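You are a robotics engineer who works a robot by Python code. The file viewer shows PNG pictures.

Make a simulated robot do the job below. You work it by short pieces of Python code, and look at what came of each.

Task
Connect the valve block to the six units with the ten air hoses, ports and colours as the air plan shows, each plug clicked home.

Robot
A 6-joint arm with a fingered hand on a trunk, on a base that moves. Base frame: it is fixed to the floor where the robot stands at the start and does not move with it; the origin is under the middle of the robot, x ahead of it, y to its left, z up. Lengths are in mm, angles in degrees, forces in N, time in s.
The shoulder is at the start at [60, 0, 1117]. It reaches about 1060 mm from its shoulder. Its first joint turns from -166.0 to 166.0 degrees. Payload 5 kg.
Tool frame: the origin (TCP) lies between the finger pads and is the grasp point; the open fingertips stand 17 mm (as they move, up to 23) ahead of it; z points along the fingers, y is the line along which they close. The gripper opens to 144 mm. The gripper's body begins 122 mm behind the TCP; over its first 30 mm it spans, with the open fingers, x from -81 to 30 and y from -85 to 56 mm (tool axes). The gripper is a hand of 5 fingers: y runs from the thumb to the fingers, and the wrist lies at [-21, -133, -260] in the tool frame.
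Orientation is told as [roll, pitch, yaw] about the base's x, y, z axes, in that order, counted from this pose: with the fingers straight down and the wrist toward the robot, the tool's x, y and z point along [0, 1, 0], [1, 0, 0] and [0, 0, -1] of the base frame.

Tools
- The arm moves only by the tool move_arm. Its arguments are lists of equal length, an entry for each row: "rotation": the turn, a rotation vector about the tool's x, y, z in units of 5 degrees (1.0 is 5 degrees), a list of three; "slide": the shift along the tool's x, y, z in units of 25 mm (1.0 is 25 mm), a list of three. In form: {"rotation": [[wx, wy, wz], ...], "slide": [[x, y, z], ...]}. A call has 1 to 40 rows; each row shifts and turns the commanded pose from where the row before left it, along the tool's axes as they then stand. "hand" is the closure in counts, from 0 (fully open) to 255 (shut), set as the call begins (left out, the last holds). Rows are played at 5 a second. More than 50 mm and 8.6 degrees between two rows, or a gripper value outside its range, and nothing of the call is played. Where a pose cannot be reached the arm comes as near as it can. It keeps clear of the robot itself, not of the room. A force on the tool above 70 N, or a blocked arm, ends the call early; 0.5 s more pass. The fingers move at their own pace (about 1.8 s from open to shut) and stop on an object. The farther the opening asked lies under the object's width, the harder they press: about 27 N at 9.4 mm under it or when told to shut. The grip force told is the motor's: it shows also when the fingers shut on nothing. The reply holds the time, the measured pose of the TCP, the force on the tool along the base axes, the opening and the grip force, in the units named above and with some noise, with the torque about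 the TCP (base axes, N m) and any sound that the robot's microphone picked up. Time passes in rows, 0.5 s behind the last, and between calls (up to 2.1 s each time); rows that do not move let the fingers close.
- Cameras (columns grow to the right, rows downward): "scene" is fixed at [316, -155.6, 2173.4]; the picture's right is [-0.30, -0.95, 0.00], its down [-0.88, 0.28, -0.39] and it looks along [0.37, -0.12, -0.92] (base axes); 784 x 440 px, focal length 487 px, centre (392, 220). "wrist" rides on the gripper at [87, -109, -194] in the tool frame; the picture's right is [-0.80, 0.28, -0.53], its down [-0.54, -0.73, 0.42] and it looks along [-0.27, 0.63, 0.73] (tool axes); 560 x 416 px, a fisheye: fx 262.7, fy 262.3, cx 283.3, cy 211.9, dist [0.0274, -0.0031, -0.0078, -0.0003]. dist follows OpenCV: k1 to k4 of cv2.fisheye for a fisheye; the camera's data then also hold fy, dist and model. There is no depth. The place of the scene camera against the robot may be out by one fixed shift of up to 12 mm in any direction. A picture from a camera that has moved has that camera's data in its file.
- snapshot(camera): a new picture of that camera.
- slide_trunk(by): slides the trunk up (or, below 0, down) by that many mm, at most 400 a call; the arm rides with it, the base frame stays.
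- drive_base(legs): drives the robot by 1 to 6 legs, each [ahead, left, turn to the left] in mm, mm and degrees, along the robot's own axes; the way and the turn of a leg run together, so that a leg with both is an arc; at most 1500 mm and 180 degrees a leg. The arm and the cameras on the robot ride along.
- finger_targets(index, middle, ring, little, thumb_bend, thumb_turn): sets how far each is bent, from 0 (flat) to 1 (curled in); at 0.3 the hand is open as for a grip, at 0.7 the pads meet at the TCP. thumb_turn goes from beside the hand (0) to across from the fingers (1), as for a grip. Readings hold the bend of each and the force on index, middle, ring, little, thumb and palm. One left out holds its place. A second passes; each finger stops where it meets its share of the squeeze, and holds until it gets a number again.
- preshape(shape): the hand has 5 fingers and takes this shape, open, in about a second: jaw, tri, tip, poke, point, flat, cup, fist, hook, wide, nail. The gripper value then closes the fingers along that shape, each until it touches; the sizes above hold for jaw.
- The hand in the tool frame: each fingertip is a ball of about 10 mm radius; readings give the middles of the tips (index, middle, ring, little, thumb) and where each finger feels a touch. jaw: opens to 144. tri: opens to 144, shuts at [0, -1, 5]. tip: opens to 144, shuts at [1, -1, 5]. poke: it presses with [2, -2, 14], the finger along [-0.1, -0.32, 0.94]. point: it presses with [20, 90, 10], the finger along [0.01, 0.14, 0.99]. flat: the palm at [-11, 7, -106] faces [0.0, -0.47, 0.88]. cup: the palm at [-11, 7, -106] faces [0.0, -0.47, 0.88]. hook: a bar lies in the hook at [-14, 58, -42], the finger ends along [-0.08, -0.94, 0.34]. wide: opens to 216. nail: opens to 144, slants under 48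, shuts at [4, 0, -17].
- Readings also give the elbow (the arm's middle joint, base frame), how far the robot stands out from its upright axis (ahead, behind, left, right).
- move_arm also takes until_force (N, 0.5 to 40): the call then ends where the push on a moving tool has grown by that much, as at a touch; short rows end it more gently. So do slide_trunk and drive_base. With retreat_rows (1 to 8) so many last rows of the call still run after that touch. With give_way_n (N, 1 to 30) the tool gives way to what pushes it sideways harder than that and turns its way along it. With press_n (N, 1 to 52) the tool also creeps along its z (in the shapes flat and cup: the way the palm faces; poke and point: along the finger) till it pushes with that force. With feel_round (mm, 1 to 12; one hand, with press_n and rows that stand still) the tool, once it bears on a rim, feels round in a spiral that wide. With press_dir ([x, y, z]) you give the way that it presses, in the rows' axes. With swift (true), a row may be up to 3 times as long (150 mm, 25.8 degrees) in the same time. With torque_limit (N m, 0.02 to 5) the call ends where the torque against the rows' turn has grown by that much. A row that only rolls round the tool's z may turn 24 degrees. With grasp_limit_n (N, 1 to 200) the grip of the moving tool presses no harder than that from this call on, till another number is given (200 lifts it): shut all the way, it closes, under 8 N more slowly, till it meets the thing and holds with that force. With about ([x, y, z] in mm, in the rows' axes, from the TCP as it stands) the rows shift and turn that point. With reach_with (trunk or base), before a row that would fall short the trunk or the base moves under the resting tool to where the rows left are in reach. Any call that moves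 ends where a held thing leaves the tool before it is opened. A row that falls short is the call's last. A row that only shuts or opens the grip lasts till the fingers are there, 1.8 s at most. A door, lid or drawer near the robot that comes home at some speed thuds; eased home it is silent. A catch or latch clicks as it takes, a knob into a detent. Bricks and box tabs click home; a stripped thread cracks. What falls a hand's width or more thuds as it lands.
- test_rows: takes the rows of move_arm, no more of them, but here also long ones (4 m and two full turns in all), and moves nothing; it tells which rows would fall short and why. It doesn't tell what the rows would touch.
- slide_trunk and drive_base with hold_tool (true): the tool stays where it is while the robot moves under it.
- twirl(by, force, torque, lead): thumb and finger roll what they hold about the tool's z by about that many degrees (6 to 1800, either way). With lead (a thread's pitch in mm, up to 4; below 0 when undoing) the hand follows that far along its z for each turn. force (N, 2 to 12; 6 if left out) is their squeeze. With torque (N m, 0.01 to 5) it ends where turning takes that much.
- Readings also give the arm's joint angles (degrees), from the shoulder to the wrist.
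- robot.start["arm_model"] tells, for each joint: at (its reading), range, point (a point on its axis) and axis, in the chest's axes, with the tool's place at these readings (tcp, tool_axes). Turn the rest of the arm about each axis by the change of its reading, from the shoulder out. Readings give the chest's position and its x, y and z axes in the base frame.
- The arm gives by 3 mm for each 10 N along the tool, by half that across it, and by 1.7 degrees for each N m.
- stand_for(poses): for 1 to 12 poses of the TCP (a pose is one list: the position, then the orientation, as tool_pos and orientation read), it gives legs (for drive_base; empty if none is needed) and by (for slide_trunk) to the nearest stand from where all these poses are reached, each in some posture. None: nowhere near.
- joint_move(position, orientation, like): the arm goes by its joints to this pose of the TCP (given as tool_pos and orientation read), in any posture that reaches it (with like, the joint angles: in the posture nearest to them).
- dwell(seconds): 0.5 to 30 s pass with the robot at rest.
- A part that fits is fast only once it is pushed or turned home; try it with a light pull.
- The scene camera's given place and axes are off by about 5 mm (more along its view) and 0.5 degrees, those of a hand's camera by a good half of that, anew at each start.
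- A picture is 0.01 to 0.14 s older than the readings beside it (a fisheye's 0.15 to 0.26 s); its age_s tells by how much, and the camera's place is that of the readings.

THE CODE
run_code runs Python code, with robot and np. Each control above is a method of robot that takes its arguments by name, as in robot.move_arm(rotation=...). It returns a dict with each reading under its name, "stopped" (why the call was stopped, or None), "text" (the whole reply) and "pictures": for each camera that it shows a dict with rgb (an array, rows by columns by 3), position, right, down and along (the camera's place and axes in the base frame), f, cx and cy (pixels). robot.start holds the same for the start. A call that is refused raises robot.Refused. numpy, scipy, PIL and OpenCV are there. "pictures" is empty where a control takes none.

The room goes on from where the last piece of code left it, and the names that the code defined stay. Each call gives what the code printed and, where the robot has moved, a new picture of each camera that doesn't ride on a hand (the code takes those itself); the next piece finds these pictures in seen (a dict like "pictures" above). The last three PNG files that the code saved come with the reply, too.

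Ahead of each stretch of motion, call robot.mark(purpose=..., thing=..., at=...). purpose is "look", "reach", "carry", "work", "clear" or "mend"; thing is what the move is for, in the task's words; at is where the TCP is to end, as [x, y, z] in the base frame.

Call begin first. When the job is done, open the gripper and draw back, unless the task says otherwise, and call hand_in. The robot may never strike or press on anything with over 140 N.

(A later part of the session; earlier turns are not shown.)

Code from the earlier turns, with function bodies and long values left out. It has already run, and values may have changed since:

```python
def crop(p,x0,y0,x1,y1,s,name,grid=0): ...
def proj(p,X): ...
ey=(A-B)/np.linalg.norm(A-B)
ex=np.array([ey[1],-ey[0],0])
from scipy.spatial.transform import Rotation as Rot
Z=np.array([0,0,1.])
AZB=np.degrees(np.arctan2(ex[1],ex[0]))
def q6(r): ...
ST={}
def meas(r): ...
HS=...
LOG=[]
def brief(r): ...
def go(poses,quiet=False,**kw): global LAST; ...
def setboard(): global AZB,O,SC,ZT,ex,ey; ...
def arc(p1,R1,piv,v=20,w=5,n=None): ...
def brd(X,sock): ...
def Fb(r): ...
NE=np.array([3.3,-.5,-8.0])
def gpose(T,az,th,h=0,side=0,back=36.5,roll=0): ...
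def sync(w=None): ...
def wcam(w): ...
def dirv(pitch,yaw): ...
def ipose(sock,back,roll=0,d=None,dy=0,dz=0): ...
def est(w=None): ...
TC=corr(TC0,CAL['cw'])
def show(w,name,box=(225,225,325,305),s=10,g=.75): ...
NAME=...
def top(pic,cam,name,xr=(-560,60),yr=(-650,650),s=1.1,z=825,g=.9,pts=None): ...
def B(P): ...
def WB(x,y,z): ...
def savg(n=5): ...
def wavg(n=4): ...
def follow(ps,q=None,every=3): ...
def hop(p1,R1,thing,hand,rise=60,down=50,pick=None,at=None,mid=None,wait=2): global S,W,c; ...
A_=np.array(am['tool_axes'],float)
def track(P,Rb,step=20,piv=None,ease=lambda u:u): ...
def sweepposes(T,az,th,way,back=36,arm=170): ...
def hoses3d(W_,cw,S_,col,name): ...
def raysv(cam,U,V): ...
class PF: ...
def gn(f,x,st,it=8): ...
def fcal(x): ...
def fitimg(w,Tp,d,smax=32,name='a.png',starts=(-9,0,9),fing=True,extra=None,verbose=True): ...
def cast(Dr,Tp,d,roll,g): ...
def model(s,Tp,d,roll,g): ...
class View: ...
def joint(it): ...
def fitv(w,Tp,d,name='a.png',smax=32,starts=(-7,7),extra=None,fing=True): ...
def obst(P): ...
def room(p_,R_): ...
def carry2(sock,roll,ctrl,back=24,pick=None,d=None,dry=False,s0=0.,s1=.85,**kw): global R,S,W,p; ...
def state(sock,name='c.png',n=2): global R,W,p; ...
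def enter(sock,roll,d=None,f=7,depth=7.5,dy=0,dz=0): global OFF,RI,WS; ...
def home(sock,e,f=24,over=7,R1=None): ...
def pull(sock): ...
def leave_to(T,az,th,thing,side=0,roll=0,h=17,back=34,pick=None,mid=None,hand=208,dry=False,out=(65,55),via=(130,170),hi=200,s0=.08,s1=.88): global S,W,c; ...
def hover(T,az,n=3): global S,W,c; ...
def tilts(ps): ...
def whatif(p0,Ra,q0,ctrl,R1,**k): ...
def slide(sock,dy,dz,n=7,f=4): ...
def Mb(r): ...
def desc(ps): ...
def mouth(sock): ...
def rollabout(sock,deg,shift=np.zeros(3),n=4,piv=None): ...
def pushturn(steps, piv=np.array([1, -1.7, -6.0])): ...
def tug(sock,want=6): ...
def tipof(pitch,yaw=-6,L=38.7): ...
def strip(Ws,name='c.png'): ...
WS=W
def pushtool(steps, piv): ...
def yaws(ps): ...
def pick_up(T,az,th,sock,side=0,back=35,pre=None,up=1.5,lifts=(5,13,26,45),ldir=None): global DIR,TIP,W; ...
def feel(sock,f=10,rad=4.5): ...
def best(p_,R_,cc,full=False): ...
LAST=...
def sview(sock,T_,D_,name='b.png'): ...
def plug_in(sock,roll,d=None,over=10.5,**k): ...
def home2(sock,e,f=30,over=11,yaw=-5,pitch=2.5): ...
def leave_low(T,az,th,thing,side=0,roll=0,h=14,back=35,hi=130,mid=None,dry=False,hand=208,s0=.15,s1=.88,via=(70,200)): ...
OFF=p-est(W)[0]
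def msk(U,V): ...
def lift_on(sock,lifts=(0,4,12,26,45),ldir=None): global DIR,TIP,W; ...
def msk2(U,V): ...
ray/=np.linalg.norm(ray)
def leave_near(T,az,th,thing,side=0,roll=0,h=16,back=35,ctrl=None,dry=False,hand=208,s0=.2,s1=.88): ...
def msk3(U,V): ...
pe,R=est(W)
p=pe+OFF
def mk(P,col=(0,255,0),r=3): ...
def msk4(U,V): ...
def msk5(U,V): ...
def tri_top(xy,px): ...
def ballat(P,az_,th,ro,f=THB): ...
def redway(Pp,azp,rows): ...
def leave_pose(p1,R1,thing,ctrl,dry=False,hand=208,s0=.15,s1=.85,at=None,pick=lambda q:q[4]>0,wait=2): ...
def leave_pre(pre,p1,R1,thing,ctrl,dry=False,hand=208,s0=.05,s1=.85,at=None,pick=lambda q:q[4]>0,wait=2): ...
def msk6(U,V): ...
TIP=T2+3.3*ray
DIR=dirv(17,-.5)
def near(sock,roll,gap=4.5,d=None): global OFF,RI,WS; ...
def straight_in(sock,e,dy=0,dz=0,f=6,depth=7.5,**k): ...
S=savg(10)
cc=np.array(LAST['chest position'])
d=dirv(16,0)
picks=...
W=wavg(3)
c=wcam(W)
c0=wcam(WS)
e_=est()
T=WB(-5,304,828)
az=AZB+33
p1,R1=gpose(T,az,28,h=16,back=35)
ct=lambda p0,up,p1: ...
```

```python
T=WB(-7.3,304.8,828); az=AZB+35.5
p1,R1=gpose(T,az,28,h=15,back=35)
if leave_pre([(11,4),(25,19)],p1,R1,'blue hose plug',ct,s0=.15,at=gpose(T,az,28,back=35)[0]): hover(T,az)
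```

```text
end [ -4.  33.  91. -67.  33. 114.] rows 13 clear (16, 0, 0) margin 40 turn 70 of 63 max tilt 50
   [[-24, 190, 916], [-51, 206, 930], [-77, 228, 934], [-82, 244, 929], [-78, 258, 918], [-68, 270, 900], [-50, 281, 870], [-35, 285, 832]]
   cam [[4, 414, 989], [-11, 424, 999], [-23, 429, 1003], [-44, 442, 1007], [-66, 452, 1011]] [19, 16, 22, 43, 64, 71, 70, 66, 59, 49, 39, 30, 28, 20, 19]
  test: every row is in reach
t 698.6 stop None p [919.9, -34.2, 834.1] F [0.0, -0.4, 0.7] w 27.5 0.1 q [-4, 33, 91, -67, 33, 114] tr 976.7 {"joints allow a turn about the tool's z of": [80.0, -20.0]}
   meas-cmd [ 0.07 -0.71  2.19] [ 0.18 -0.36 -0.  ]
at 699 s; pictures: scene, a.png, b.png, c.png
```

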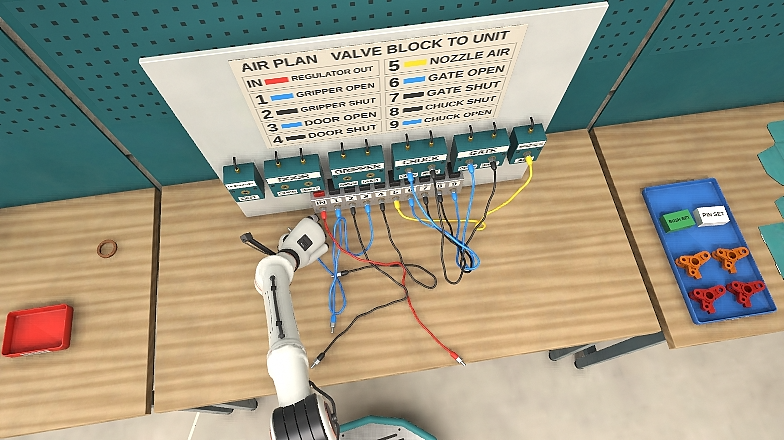

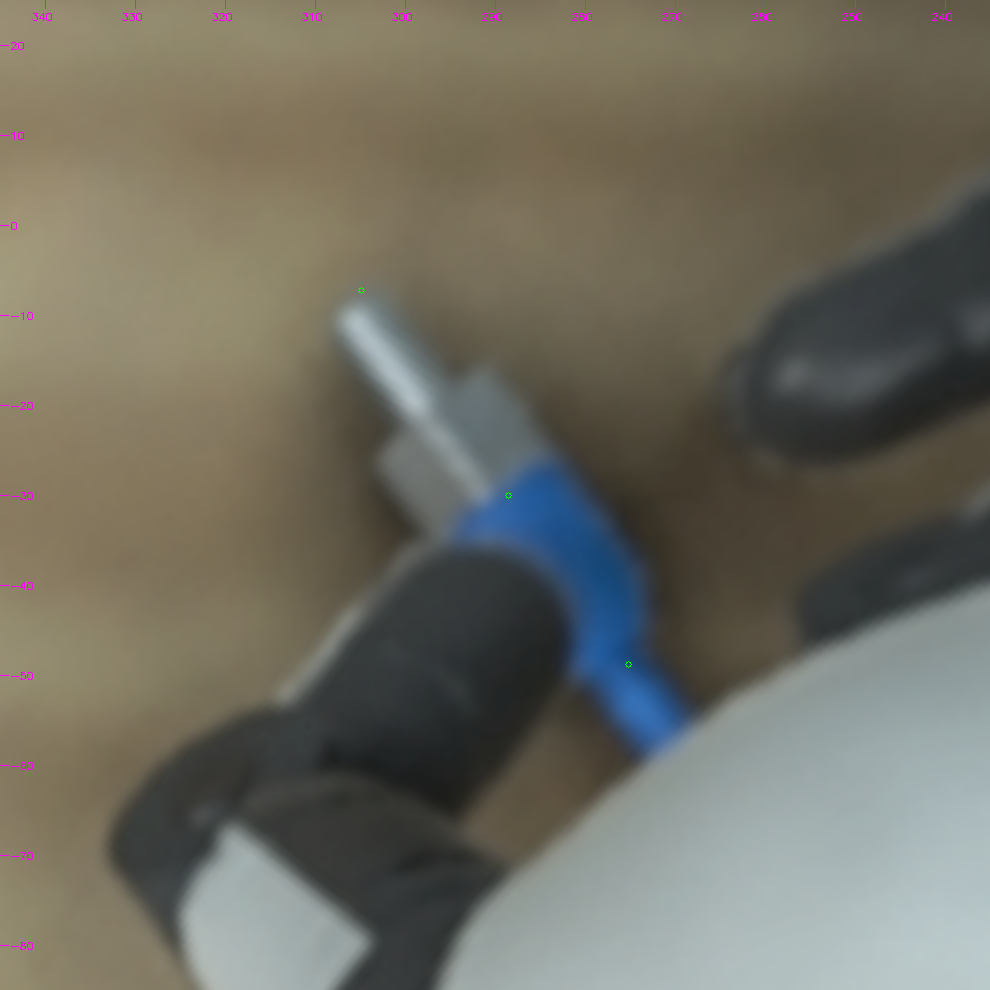

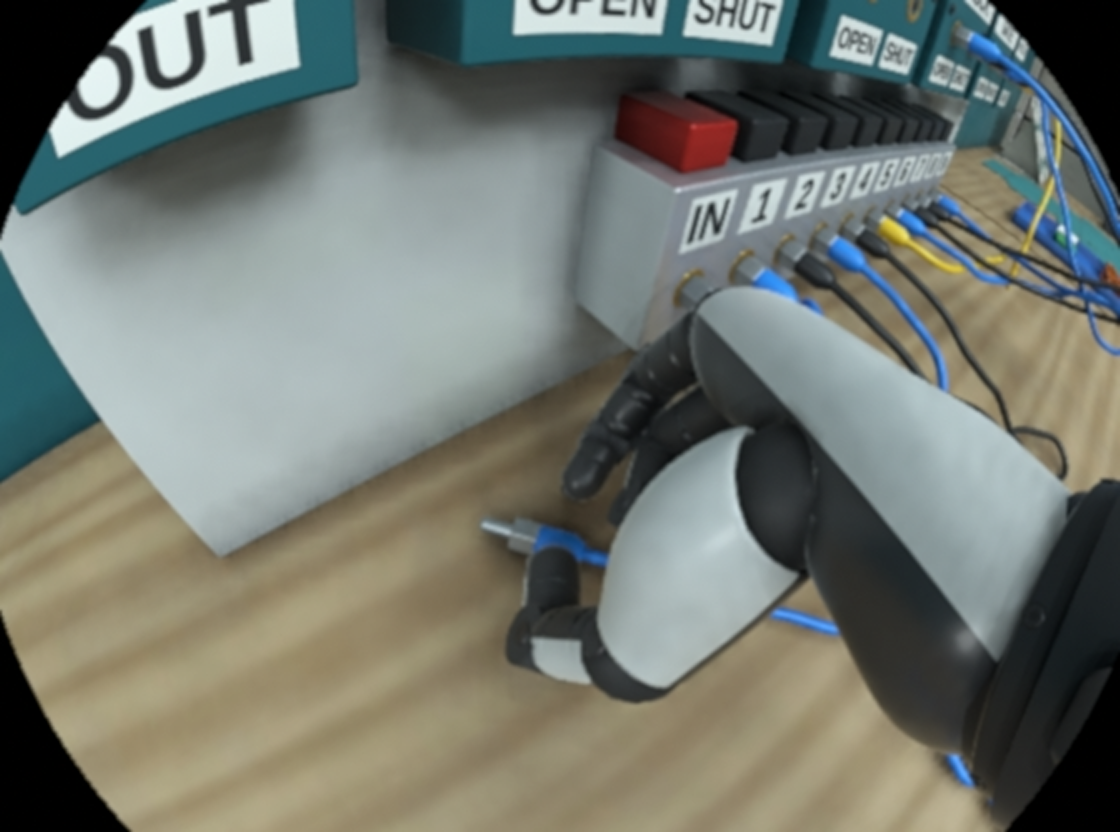

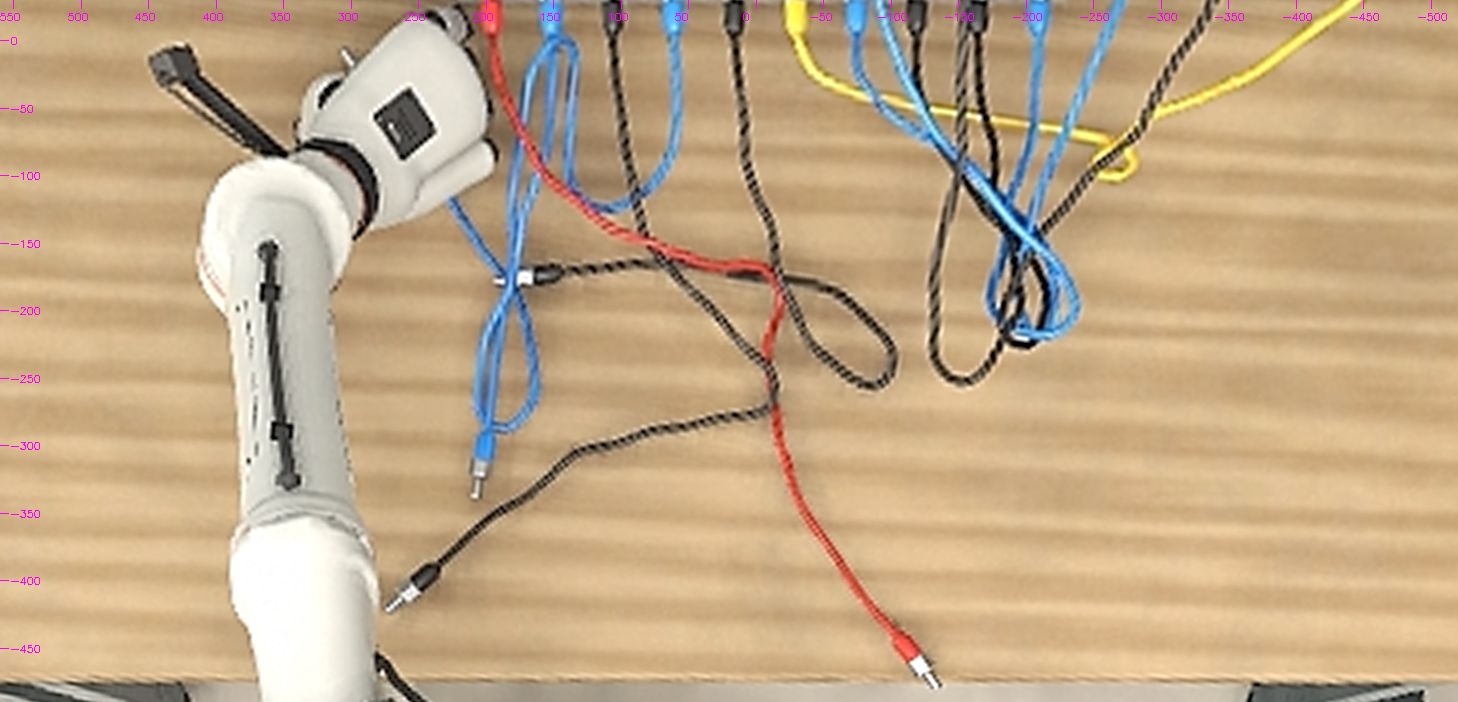

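```python
T=WB(-7.7,304.8,828); az=AZB+36.5
pa,Ra=gpose(T,az,28,4.5,0,35.5)
pre=arc(pa,Ra,NE,v=7,w=4)
ok=pick_up(T,az,28,'GrO',side=0,back=35.5,pre=pre,ldir=-ex*.7); print(ok)
```

```text
touch h -1.5 [-0.1, 0.6, 1.1] [[-2.9, 17.5, -7.1], None, None, None, None] True
shut 10.2 21.8 [[5.1, 12.9, -17.8], [3.0, -16.9, -18.1]] [[5.7, 7.2, -9.5], None, None, None, [6.4, -9.8, -8.9]]
t 703.2 stop None p [886.6, -29.7, 862.4] F [0.0, 0.1, -0.3] w 5.8 12.0 q [-5, 26, 97, -65, 33, 112] tr 976.7 {'touch': [[3.5, 4.8, -8.4], None, None, None, [7.4, -9.0, -9.3]], "joints allow a turn about the tool's z of": [110.0, -20.0]}
   meas-cmd [0.26 0.68 0.18] [-0.14 -0.07 -0.02]
[[5.5, 11.1, -15.5], [4.1, -16.3, -18.9]] [12.5, 0.0, 0.1, 0.0, 12.0, 0.1]
  rms 2.73 tip [42.7 -4.1 -0.4] pitch 12.7 yaw -1.3 pinch at 40.7
  rms 3.26 tip [40.1 -0.9  4.6] pitch 22.1 yaw 3.8 pinch at 40.9
  rms 3.34 tip [39.1 -0.   6.4] pitch 23.7 yaw 4.5 pinch at 40.9
[42.68 -4.08 -0.37] [ 0.98 -0.02  0.22]
True
at 703 s; pictures: scene, b.png, c.png, a.png
```

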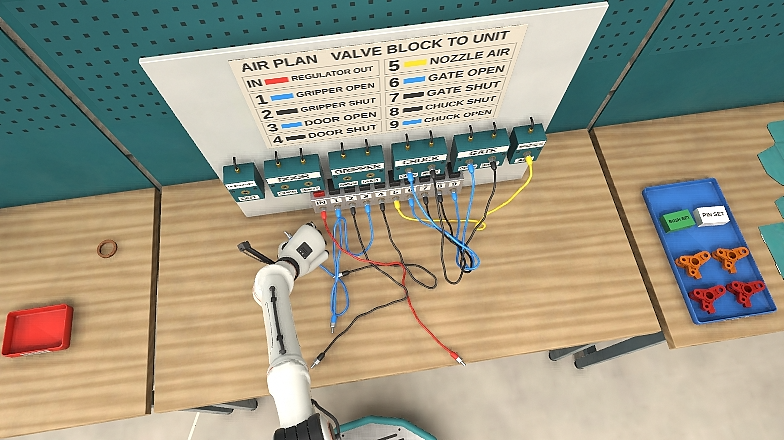

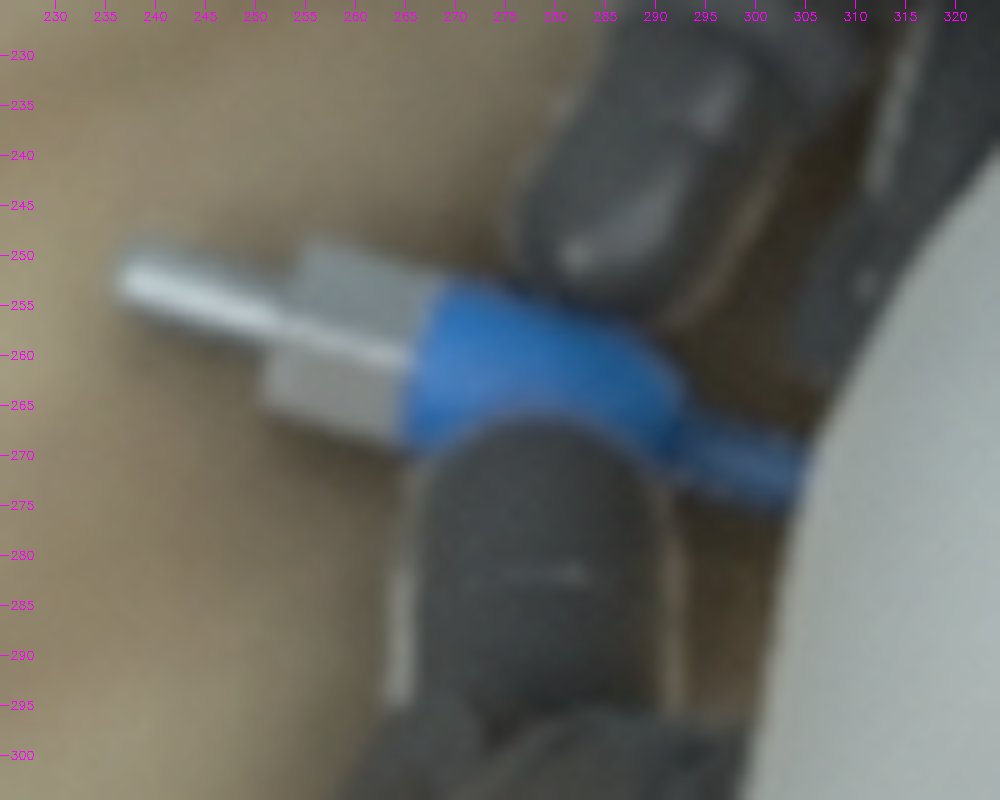

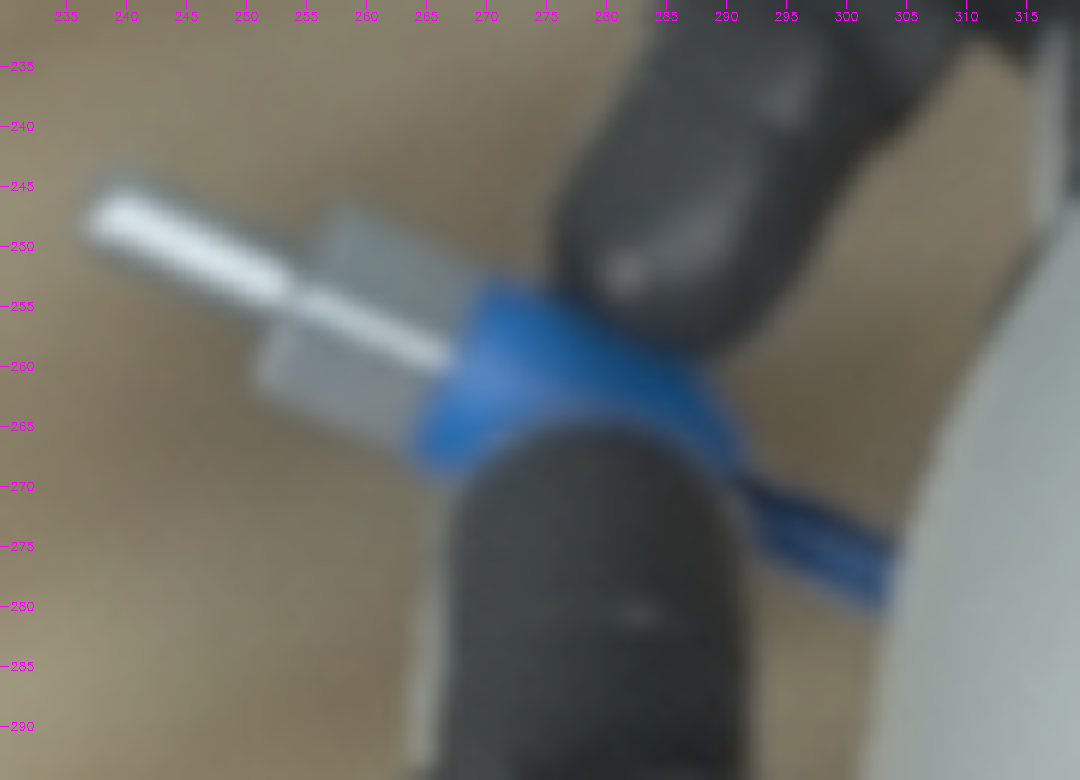

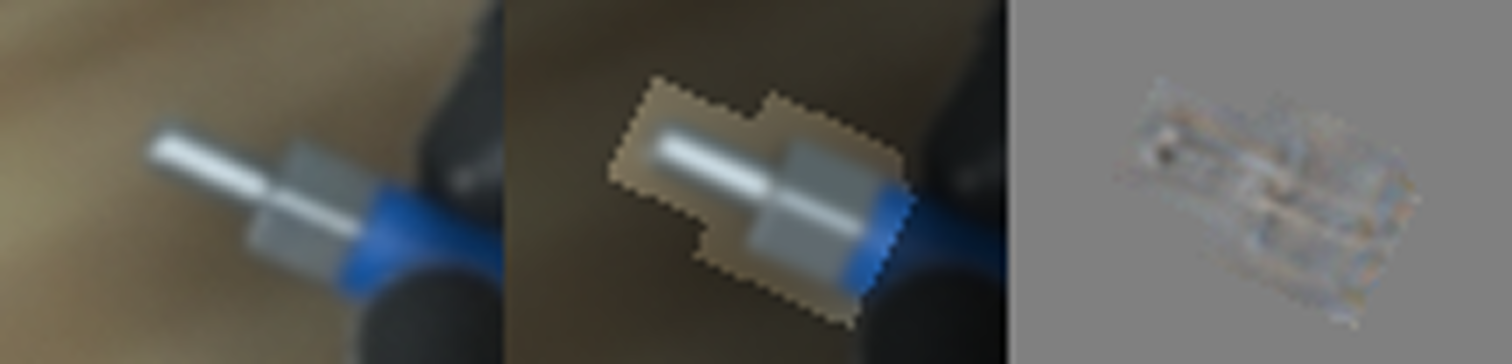

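```python
print(room(ST['p']+Z*140,ST['R']), B(ST['p']+ST['R']@TIP))
d=dirv(14,0)
for ro in (0,10,20):
    pp,RR=ipose('GrO',-24,ro,d); print(ro,room(pp,RR),B(pp+RR@HS[0,:3]).round())
robot.mark(purpose='carry',thing='hose plug to '+NAME['GrO'],at=ipose('GrO',24,10,d)[0].round().tolist())
r=robot.slide_trunk(by=140); LAST=r; ST['q']=q6(r); W=wavg(1); sync(W); brief(r); print(np.array(r['fingertips'])[[0,4]].tolist(),r['finger forces'])
ct=lambda p0,p1:[p0+Z*70-ex*60-ey*30,p1-ex*110+Z*25+ey*30,p1-ex*45+Z*3]
carry2('GrO',10,ct,pick=lambda q:q[4]>0,d=d,dry=True)
show(W,'c.png',(215,220,315,295),11)
```

```text
[150. 222. 167. 123.  85. 120.  51. 107. 100.  66. 100.  38.  90.] [-40.95 308.54 882.68]
0 [13. 96. 85. 62. 32. 67. 11. 77. 71. 29. 12.  6. 13.] [  20.  209. 1267.]
10 [13. 96. 85. 62. 32. 67.  8. 77. 71. 29. 16.  6. 13.] [  20.  173. 1282.]
20 [13. 96. 85. 61. 29. 65.  6. 77. 71. 29. 19.  6. 13.] [  20.  135. 1291.]
t 705.6 stop None p [887.3, -28.4, 1000.9] F [-0.6, 1.4, 0.3] w 5.5 12.0 q [-5, 26, 97, -65, 33, 111] tr 1116.1 {'touch': [[1.4, 5.5, -9.5], None, None, None, [1.5, -8.8, -9.9]]}
[[5.5, 11.1, -15.5], [2.5, -16.2, -17.9]] [11.7, 0.1, 0.0, 0.0, 11.7, 0.0]
  end [  7.  37.  66. -53.  81.  82.] rows 10 clear (38, 0, 11) margin 45 turn 39 of 39 max tilt 28
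  home [  7.  47.  48. -54.  88.  76.] True [[-77, 279, 1011], [-112, 241, 1046], [-134, 180, 1067], [-122, 130, 1068], [-77, 104, 1060]]
NOT MOVED
at 706 s; pictures: scene, c.png
```

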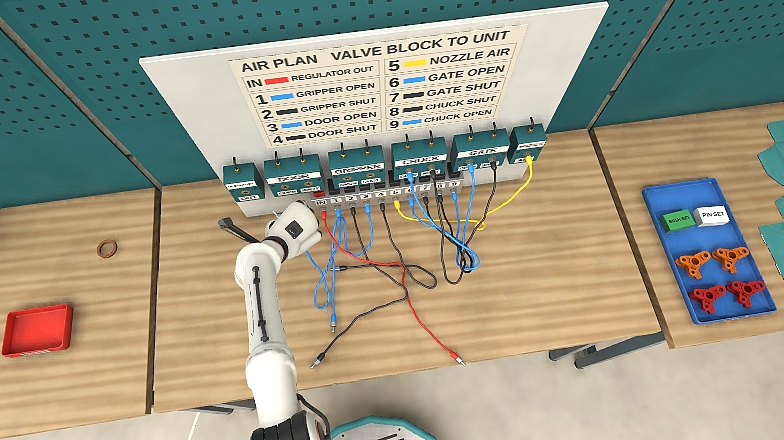

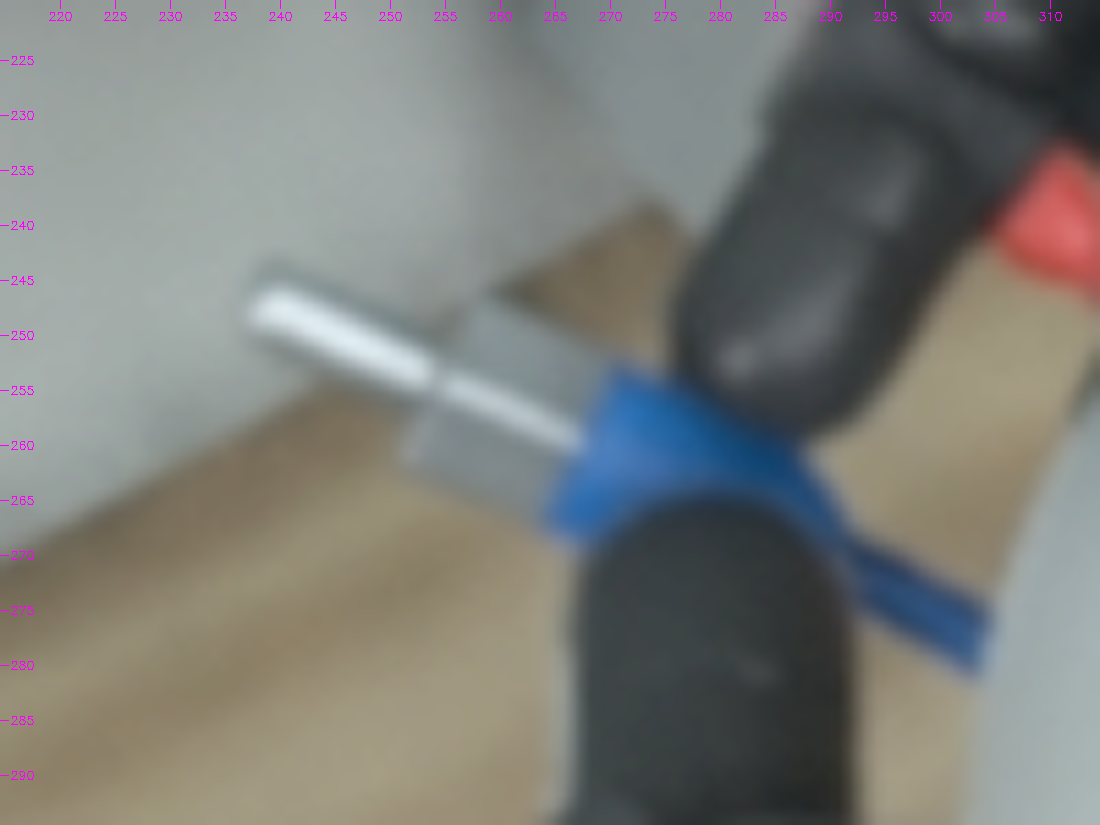

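```python
carry2('GrO',5,ct,pick=lambda q:q[4]>0,d=d,hand=255)
print(brd(p+R@TIP,'GrO'), p-est(W)[0])
T1,D1=TIP.copy(),DIR.copy()
T2,D2=fitv(W,TIP,DIR,starts=(-6,6)); print(T2,D2)
for t in (T1,T2): print(brd(p+R@t,'GrO'),proj(TC,t))
```

```text
end [  5.  37.  66. -59.  82.  85.] rows 10 clear (38, 0, 11) margin 45 turn 39 of 39 max tilt 28
  home [  6.  47.  49. -60.  89.  78.] True [[-77, 279, 1011], [-112, 241, 1046], [-134, 180, 1067], [-122, 129, 1068], [-77, 103, 1060]]
  test: every row is in reach
t 708.4 stop None p [861.3, -207.7, 1060.8] F [-0.7, 0.4, -0.1] w 5.2 27.2 q [5, 37, 66, -59, 82, 85] tr 1116.1 {'touch': [[4.4, 6.2, -9.2], None, None, None, [6.6, -8.0, -9.7]], "joints allow a turn about the tool's z of": [30.0, -60.0]}
   meas-cmd [-0.88  1.16  1.79] [-0.01 -0.1  -0.01]
[[7.2, 11.9, -15.7], [4.3, -15.8, -17.2]] [23.2, 0.0, 0.1, 0.1, 22.2, 0.0]
pnp 3 [ 0.54 -0.09 -0.6  -0.06  0.03  0.01] rms 0.15
[-24.38   0.84   1.64] [ 0.54 -0.09 -0.6 ]
  rms 10.45 tip [43.4 -3.3 -0.2] pitch 14.0 yaw -1.8 pinch at 40.5
  rms 10.45 tip [43.7 -3.8 -0.9] pitch 12.0 yaw -3.2 pinch at 40.4
  rms 10.46 tip [43.1 -2.9  0.5] pitch 14.8 yaw -1.4 pinch at 40.4
[43.4  -3.35 -0.22] [ 0.97 -0.04  0.23]
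[-24.38   0.84   1.64] [235.76 246.12]
[-23.65   0.11   1.61] [235.31 245.06]
at 708 s; pictures: scene, b.png, c.png, a.png
```

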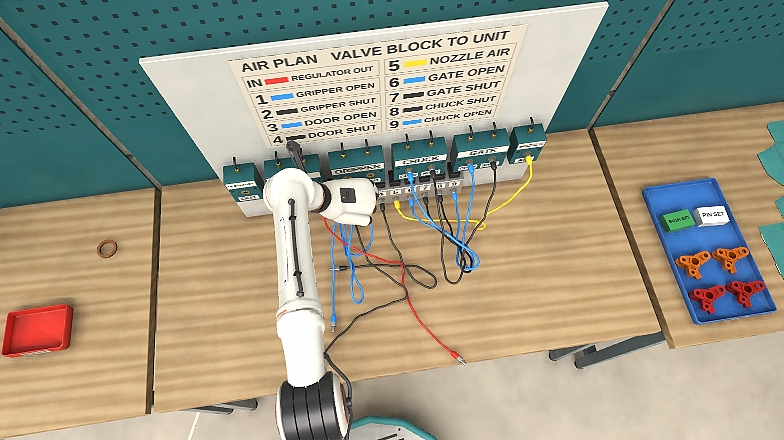

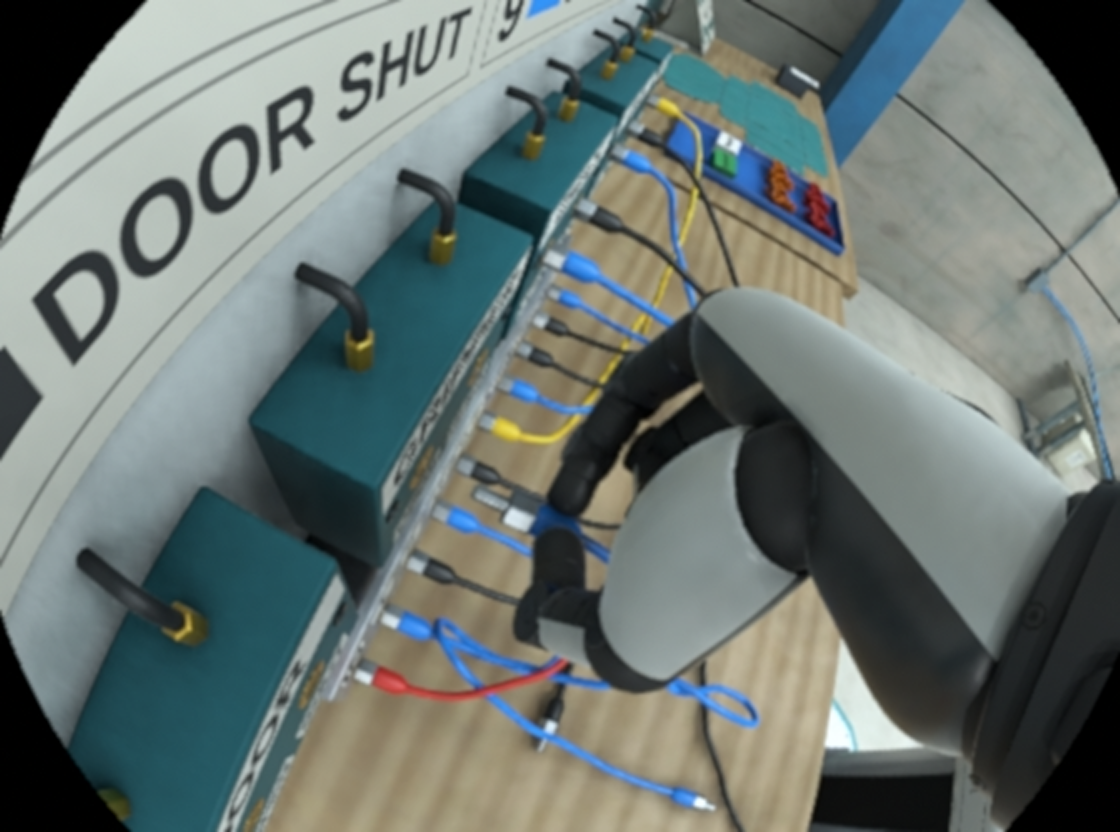

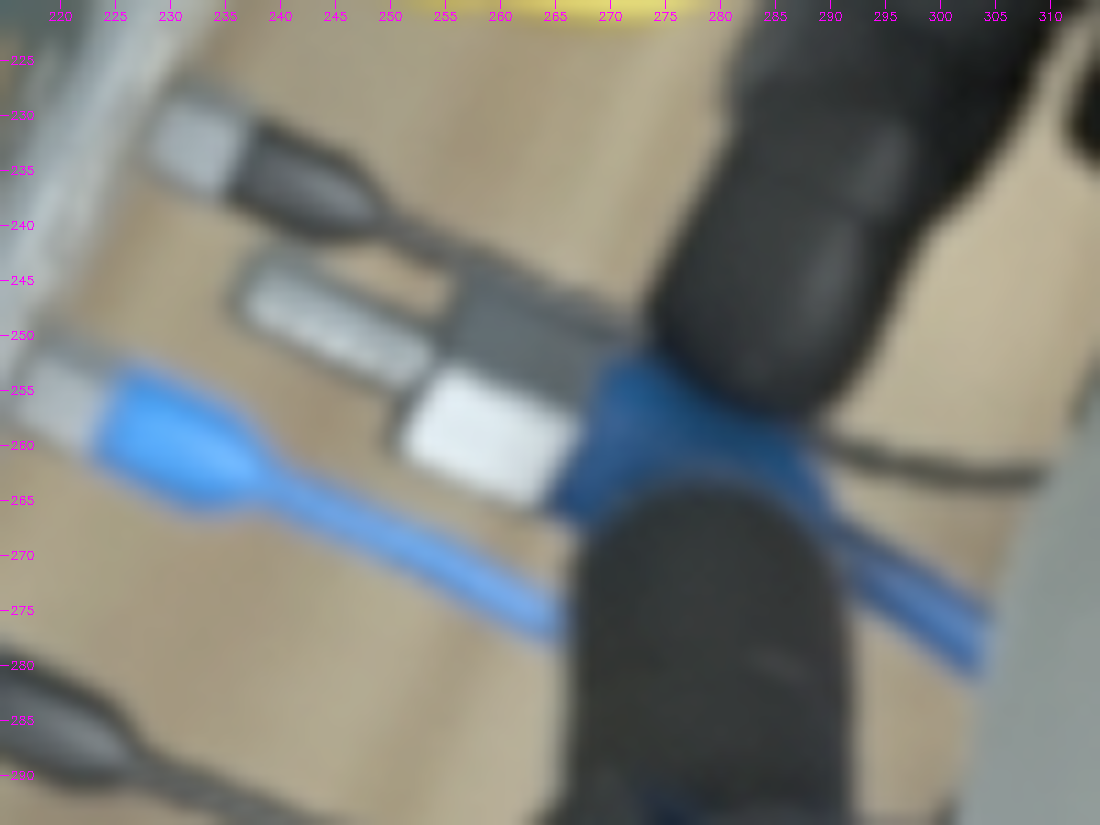

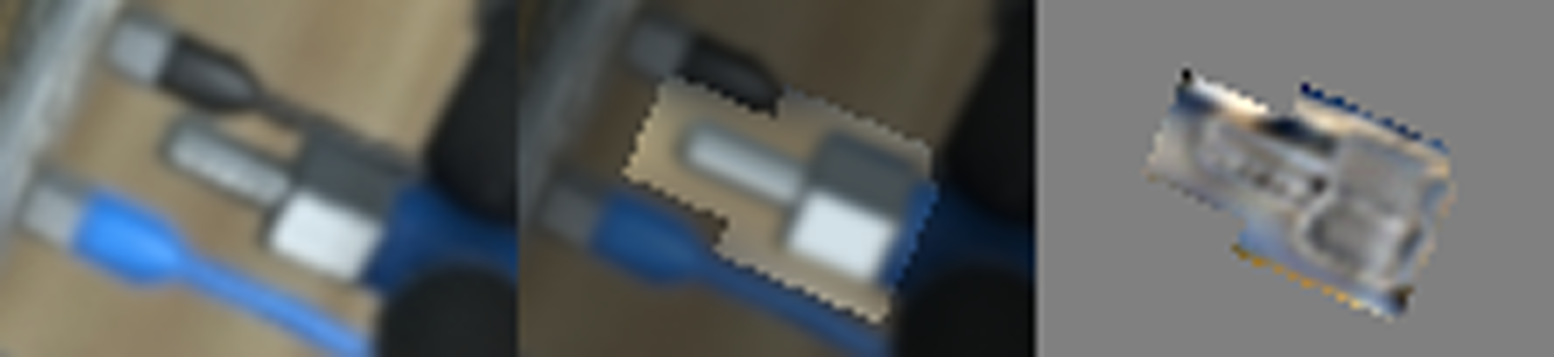

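```python
TIP=T2+.8*ray; DIR=dirv(14,-1)
e=near('GrO',5)
```

```text
tip [-3.04 -0.69 -1.04] F [-0.6  0.3 -1.3] grip 5.2 26.7 [[7.2, 11.9, -15.7], [4.3, -15.8, -17.2]] heard None shift [ 1.  -0.2]
socket px [231.92 243.79] axis at tip [235.18 245.29] tip px [235.33 245.07]
  DS [-0.8  1. ] 0.61;  GrO [ 0.  -1.2] 0.85;
at 710 s; pictures: scene, c.png
```

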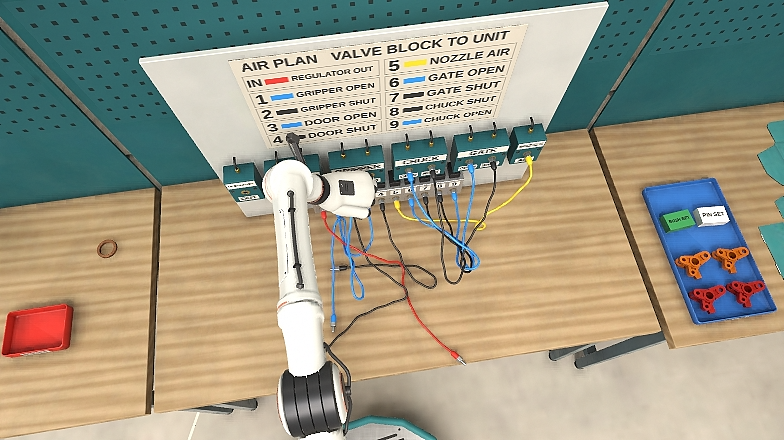

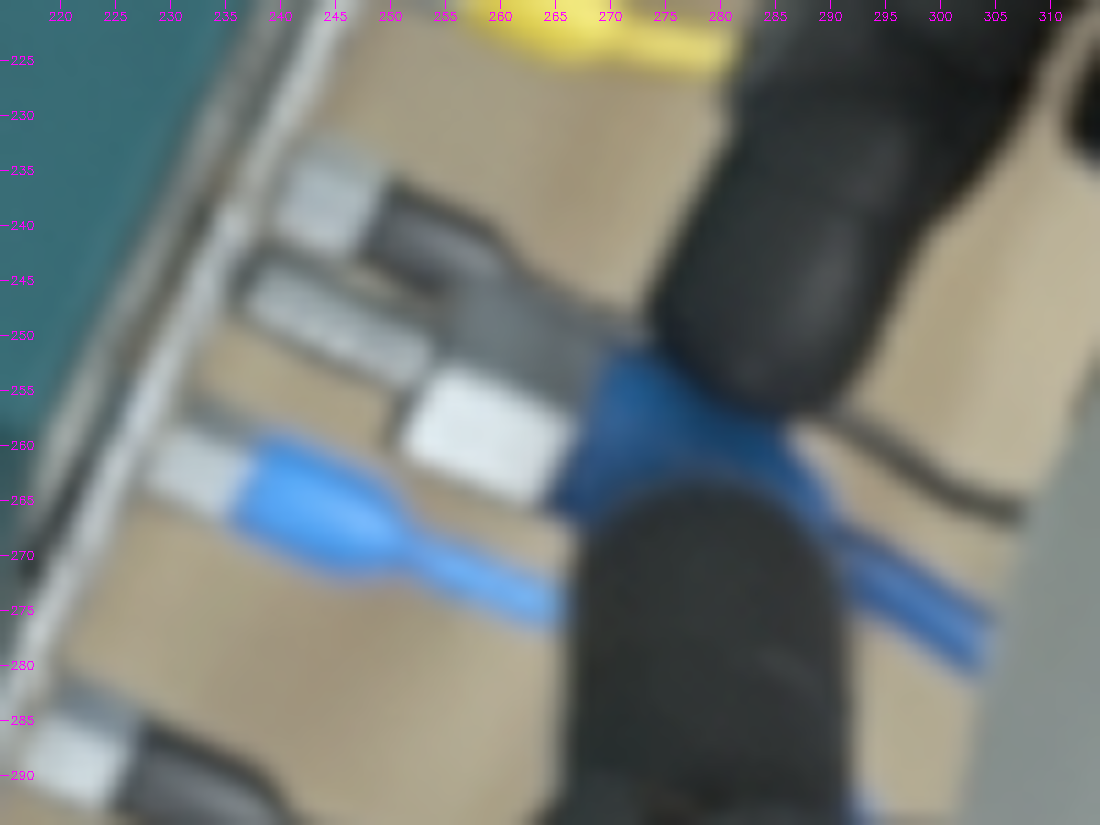

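```python
ok,e=straight_in('GrO',e,dy=.3,dz=.8,over=11.5); print(ok)
```

```text
stopped in row 6: 
tip [ 1.47 -1.41 -1.74] F [-1.9 -0.4 -1.4] grip 5.1 27.0 [[7.2, 11.9, -15.7], [4.3, -15.8, -17.2]] heard None shift [1.  0.2]
[ -6. -65. -19.]
ON THE RIM?
False
at 711 s; pictures: scene, c.png
```

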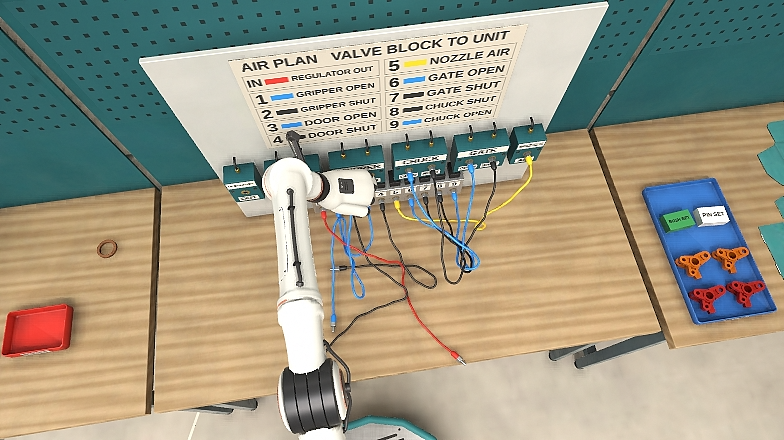

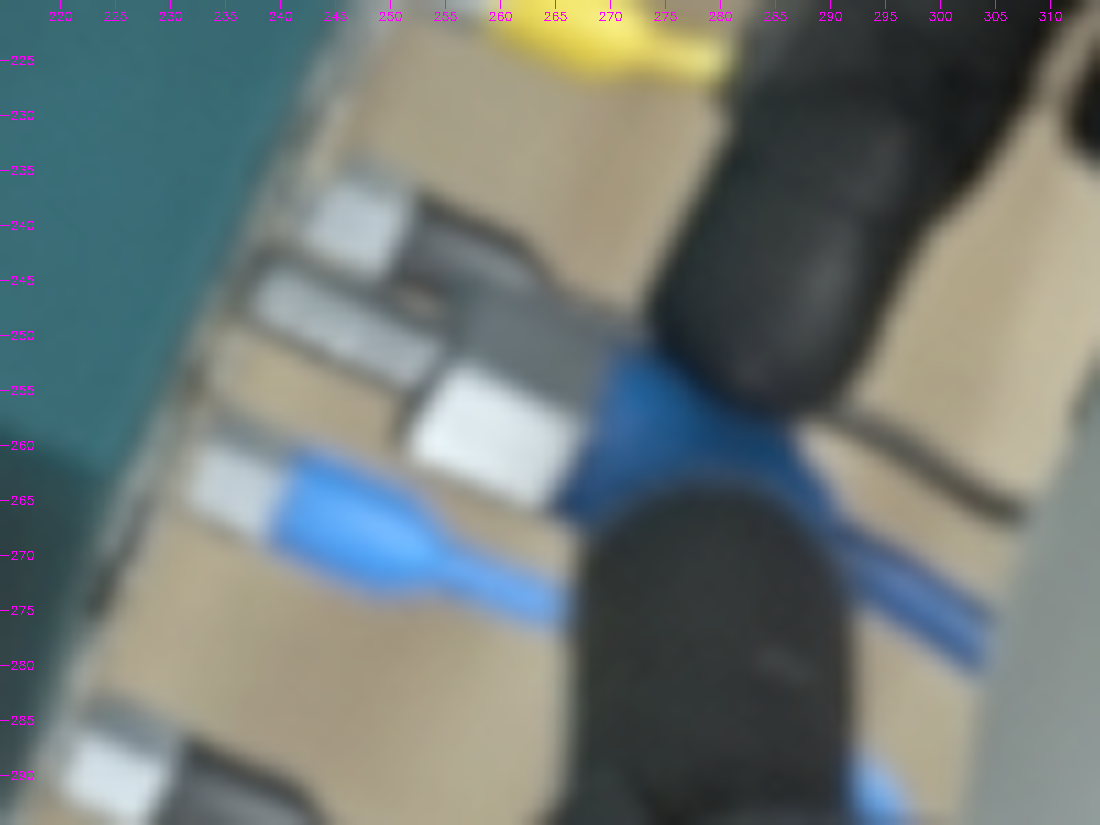

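```python
e=slide('GrO',1.8,3.0,n=6,f=4); print(mouth('GrO'))
```

```text
tip [ 0.38 -1.1   2.63] F [-4.8 -0.2 -1.1] grip 4.5 26.5 [[7.2, 11.9, -15.7], [4.3, -15.8, -17.2]] heard None shift [ 1.  -0.2]
[-17. -23. -33.]
at 713 s; pictures: scene, c.png
```

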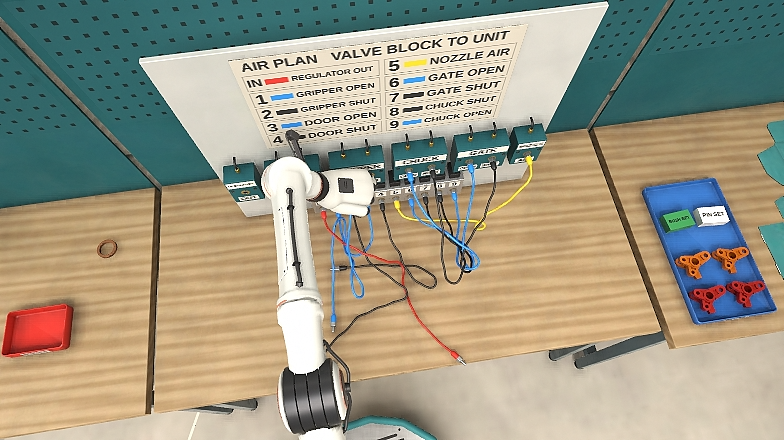

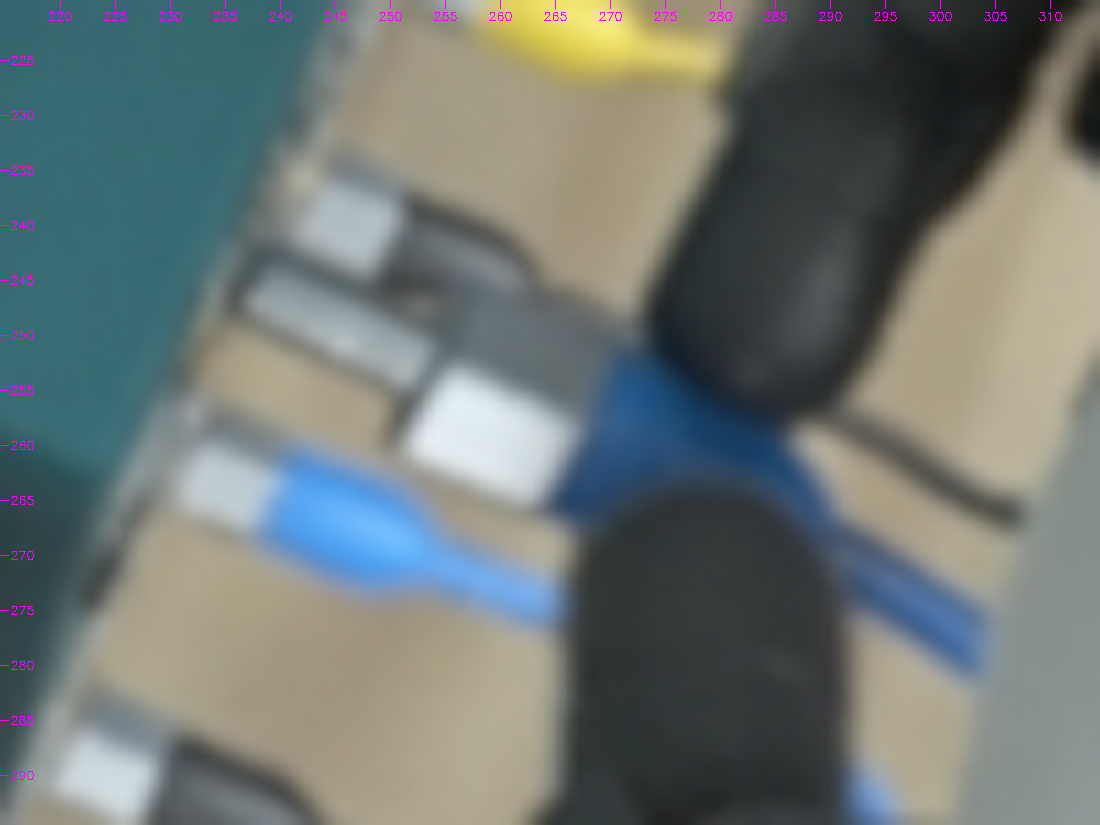

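```python
p0=ST['p'].copy(); R_=ST['R']
go([(p0-ex*2.5+ey*.8-Z*1.2,R_),(p0-ex*2.5+ey*1.6-Z*2.4,R_),(p0-ex*.5+ey*1.6-Z*2.4,R_)],quiet=True)
e=feel('GrO',f=9,rad=4)
```

```text
stopped in row 2: it sank and bears again, or is held from two sides; the commanded pose is now the measured one ['the tool went since the first touch: [5.2, -2.0, -1.9]']
tip [5.39 0.39 1.47] F [-4.7  0.  -0.7] grip 4.5 26.9 [[4.6, 12.5, -15.3], [4.6, -14.8, -17.9]] heard None shift [ 0.6 -0.7]
[-22. -26. -29.]
at 723 s; pictures: scene, c.png
```

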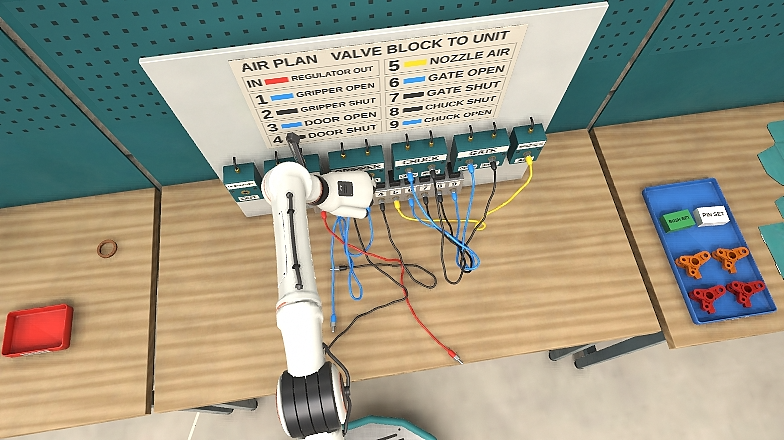

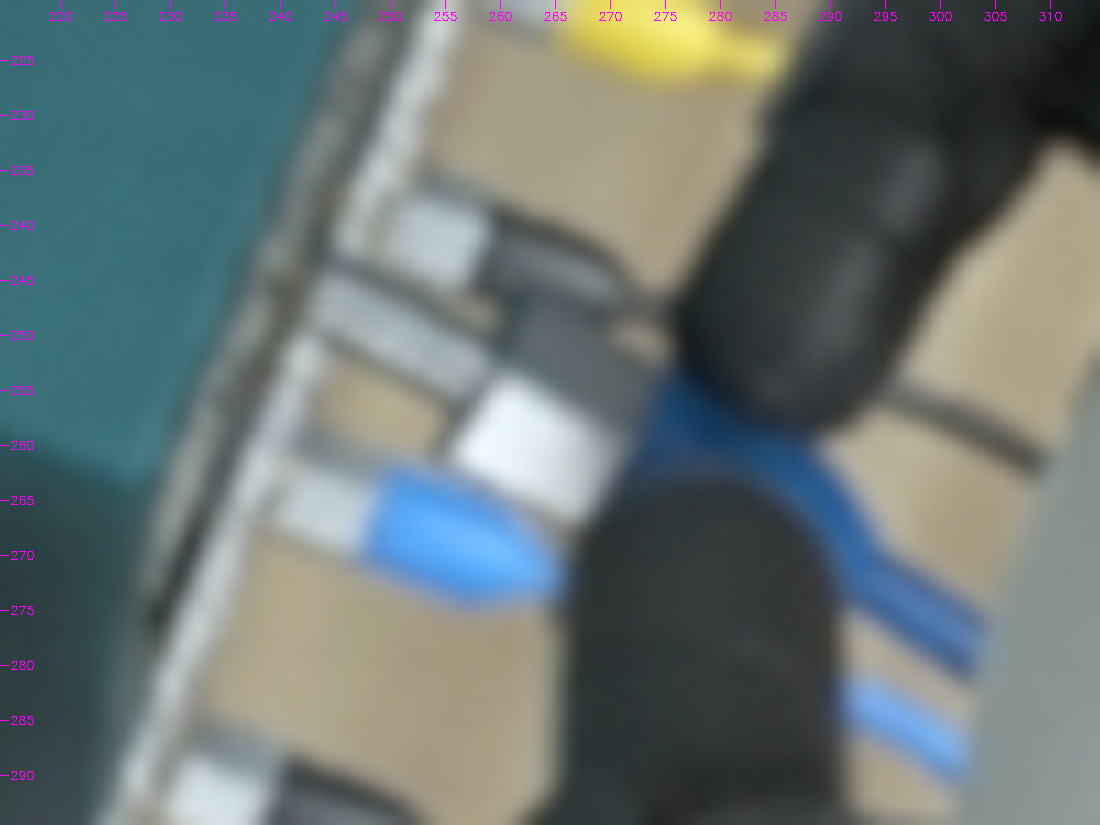

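```python
import time
def avgread(n=40):
    Fs=[];Ms=[];Ps=[];Rs=[];ims=[];t0=time.time()
    for i in range(n):
        r=robot.snapshot(camera='wrist'); Fs.append(r['force']); Ms.append(r['wrist_torque']); a,b=meas(r); Ps.append(a); Rs.append(b); ims.append(r['pictures']['wrist']['rgb'])
    Fs=np.array(Fs);Ms=np.array(Ms)*1000;Ps=np.array(Ps)
    print('n',n,'real',round(time.time()-t0,1),'clock',r['clock'],'sd',Fs.std(0).round(2),Ms.std(0).round(1),Ps.std(0).round(2))
    return Fs.mean(0),Ms.mean(0),Ps.mean(0),Rot.from_matrix(Rs).mean().as_matrix(),np.mean(ims,0)
r=robot.snapshot(camera='wrist'); print(r['text'][:400])
A_=avgread(10); print(A_[:3])
```

```text
taken
Traceback (most recent call last):
  File "code325", line 10, in <module>
    A_=avgread(10); print(A_[:3])
  File "code325", line 5, in avgread
    r=robot.snapshot(camera='wrist'); Fs.append(r['force']); Ms.append(r['wrist_torque']); a,b=meas(r); Ps.append(a); Rs.append(b); ims.append(r['pictures']['wrist']['rgb'])
                                                ~^^^^^^^^^
KeyError: 'force'
at 723 s; pictures: none, as the robot has not moved
```

```python
ws=[robot.snapshot(camera='wrist')['pictures']['wrist'] for _ in range(12)]
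print(np.std([w['position'] for w in ws],0),np.std([w['along'] for w in ws],0))
for r in LOG[-9:]: print(r['clock'],Fb(r),Mb(r),'mean force' in r,r['tool_pos'],r['orientation'])
W=wavg(10); crop(W,0,0,560,416,2,'b.png')
def msk7(U,V): return ~(U<243.3-(V-247)*.33)&~((U>=247)&(U<262)&(V<243.6+(U-247)*.42))&~((U>=262)&(V<246+(U-262)*.42))&~((U<256)&(V>250.8+(U-243)*.42+3))&~((U>=250)&(V>263+(U-256)*.4))&~((U<247.5)&(V>251+(U-243)*.42))&~((U<248)&(V<242.5+(U-245)*.42))
T3,D3=fitv(W,TIP-DIR*4.5,DIR,starts=(-7,7),extra=msk7); print(T3,D3,brd(p+R@T3,'GrO'),proj(TC,T3))
```

```text
[0. 0. 0.] [0. 0. 0.]
700.7 [-0.2  0.6  1.1] [-11.   8.  10.] False [919.8, -34.3, 815.3] [28.1, 0.3, -62.0]
701.9 [-0.2 -0.1  0.6] [ -8. -11. -20.] True [917.8, -34.8, 817.8] [28.1, 0.3, -62.0]
703.2 [-0.   0.1 -0.3] [  6. -40.  20.] False [886.6, -29.7, 862.4] [28.0, 0.1, -62.1]
708.4 [-0.8  0.3 -0.1] [  6. -40.   0.] False [861.3, -207.7, 1060.8] [14.1, 5.0, -98.6]
709.7 [-0.6  0.3 -1.3] [ 39. -55. -20.] False [881.2, -211.7, 1058.8] [14.1, 4.9, -99.1]
711.4 [-1.9 -0.4 -1.4] [ -5. -31. -30.] False [887.1, -211.9, 1058.2] [14.2, 4.9, -99.6]
713.0 [-4.8 -0.2 -1.1] [-18. -13. -30.] False [885.0, -211.2, 1063.4] [13.9, 5.0, -99.7]
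713.9 [-0.1  0.7 -0.6] [ 16. -38. -20.] False [885.4, -207.1, 1060.0] [14.2, 5.0, -99.7]
723.5 [-4.7  0.  -0.7] [-22. -54. -30.] True [890.0, -209.3, 1059.5] [17.5, 5.4, -100.8]
  rms 9.04 tip [29.6  8.4 14. ] pitch 35.3 yaw 17.9 pinch at 39.1
  rms 9.22 tip [31.9  6.9 11.5] pitch 29.6 yaw 14.2 pinch at 38.5
  rms 9.44 tip [33.8  6.  10.2] pitch 23.2 yaw 11.1 pinch at 38.0
[29.93  8.16 13.64] [0.79 0.3  0.54] [ -3.72  -8.79 -16.07] [246.44 247.59]
at 723 s; pictures: b.png, a.png
```

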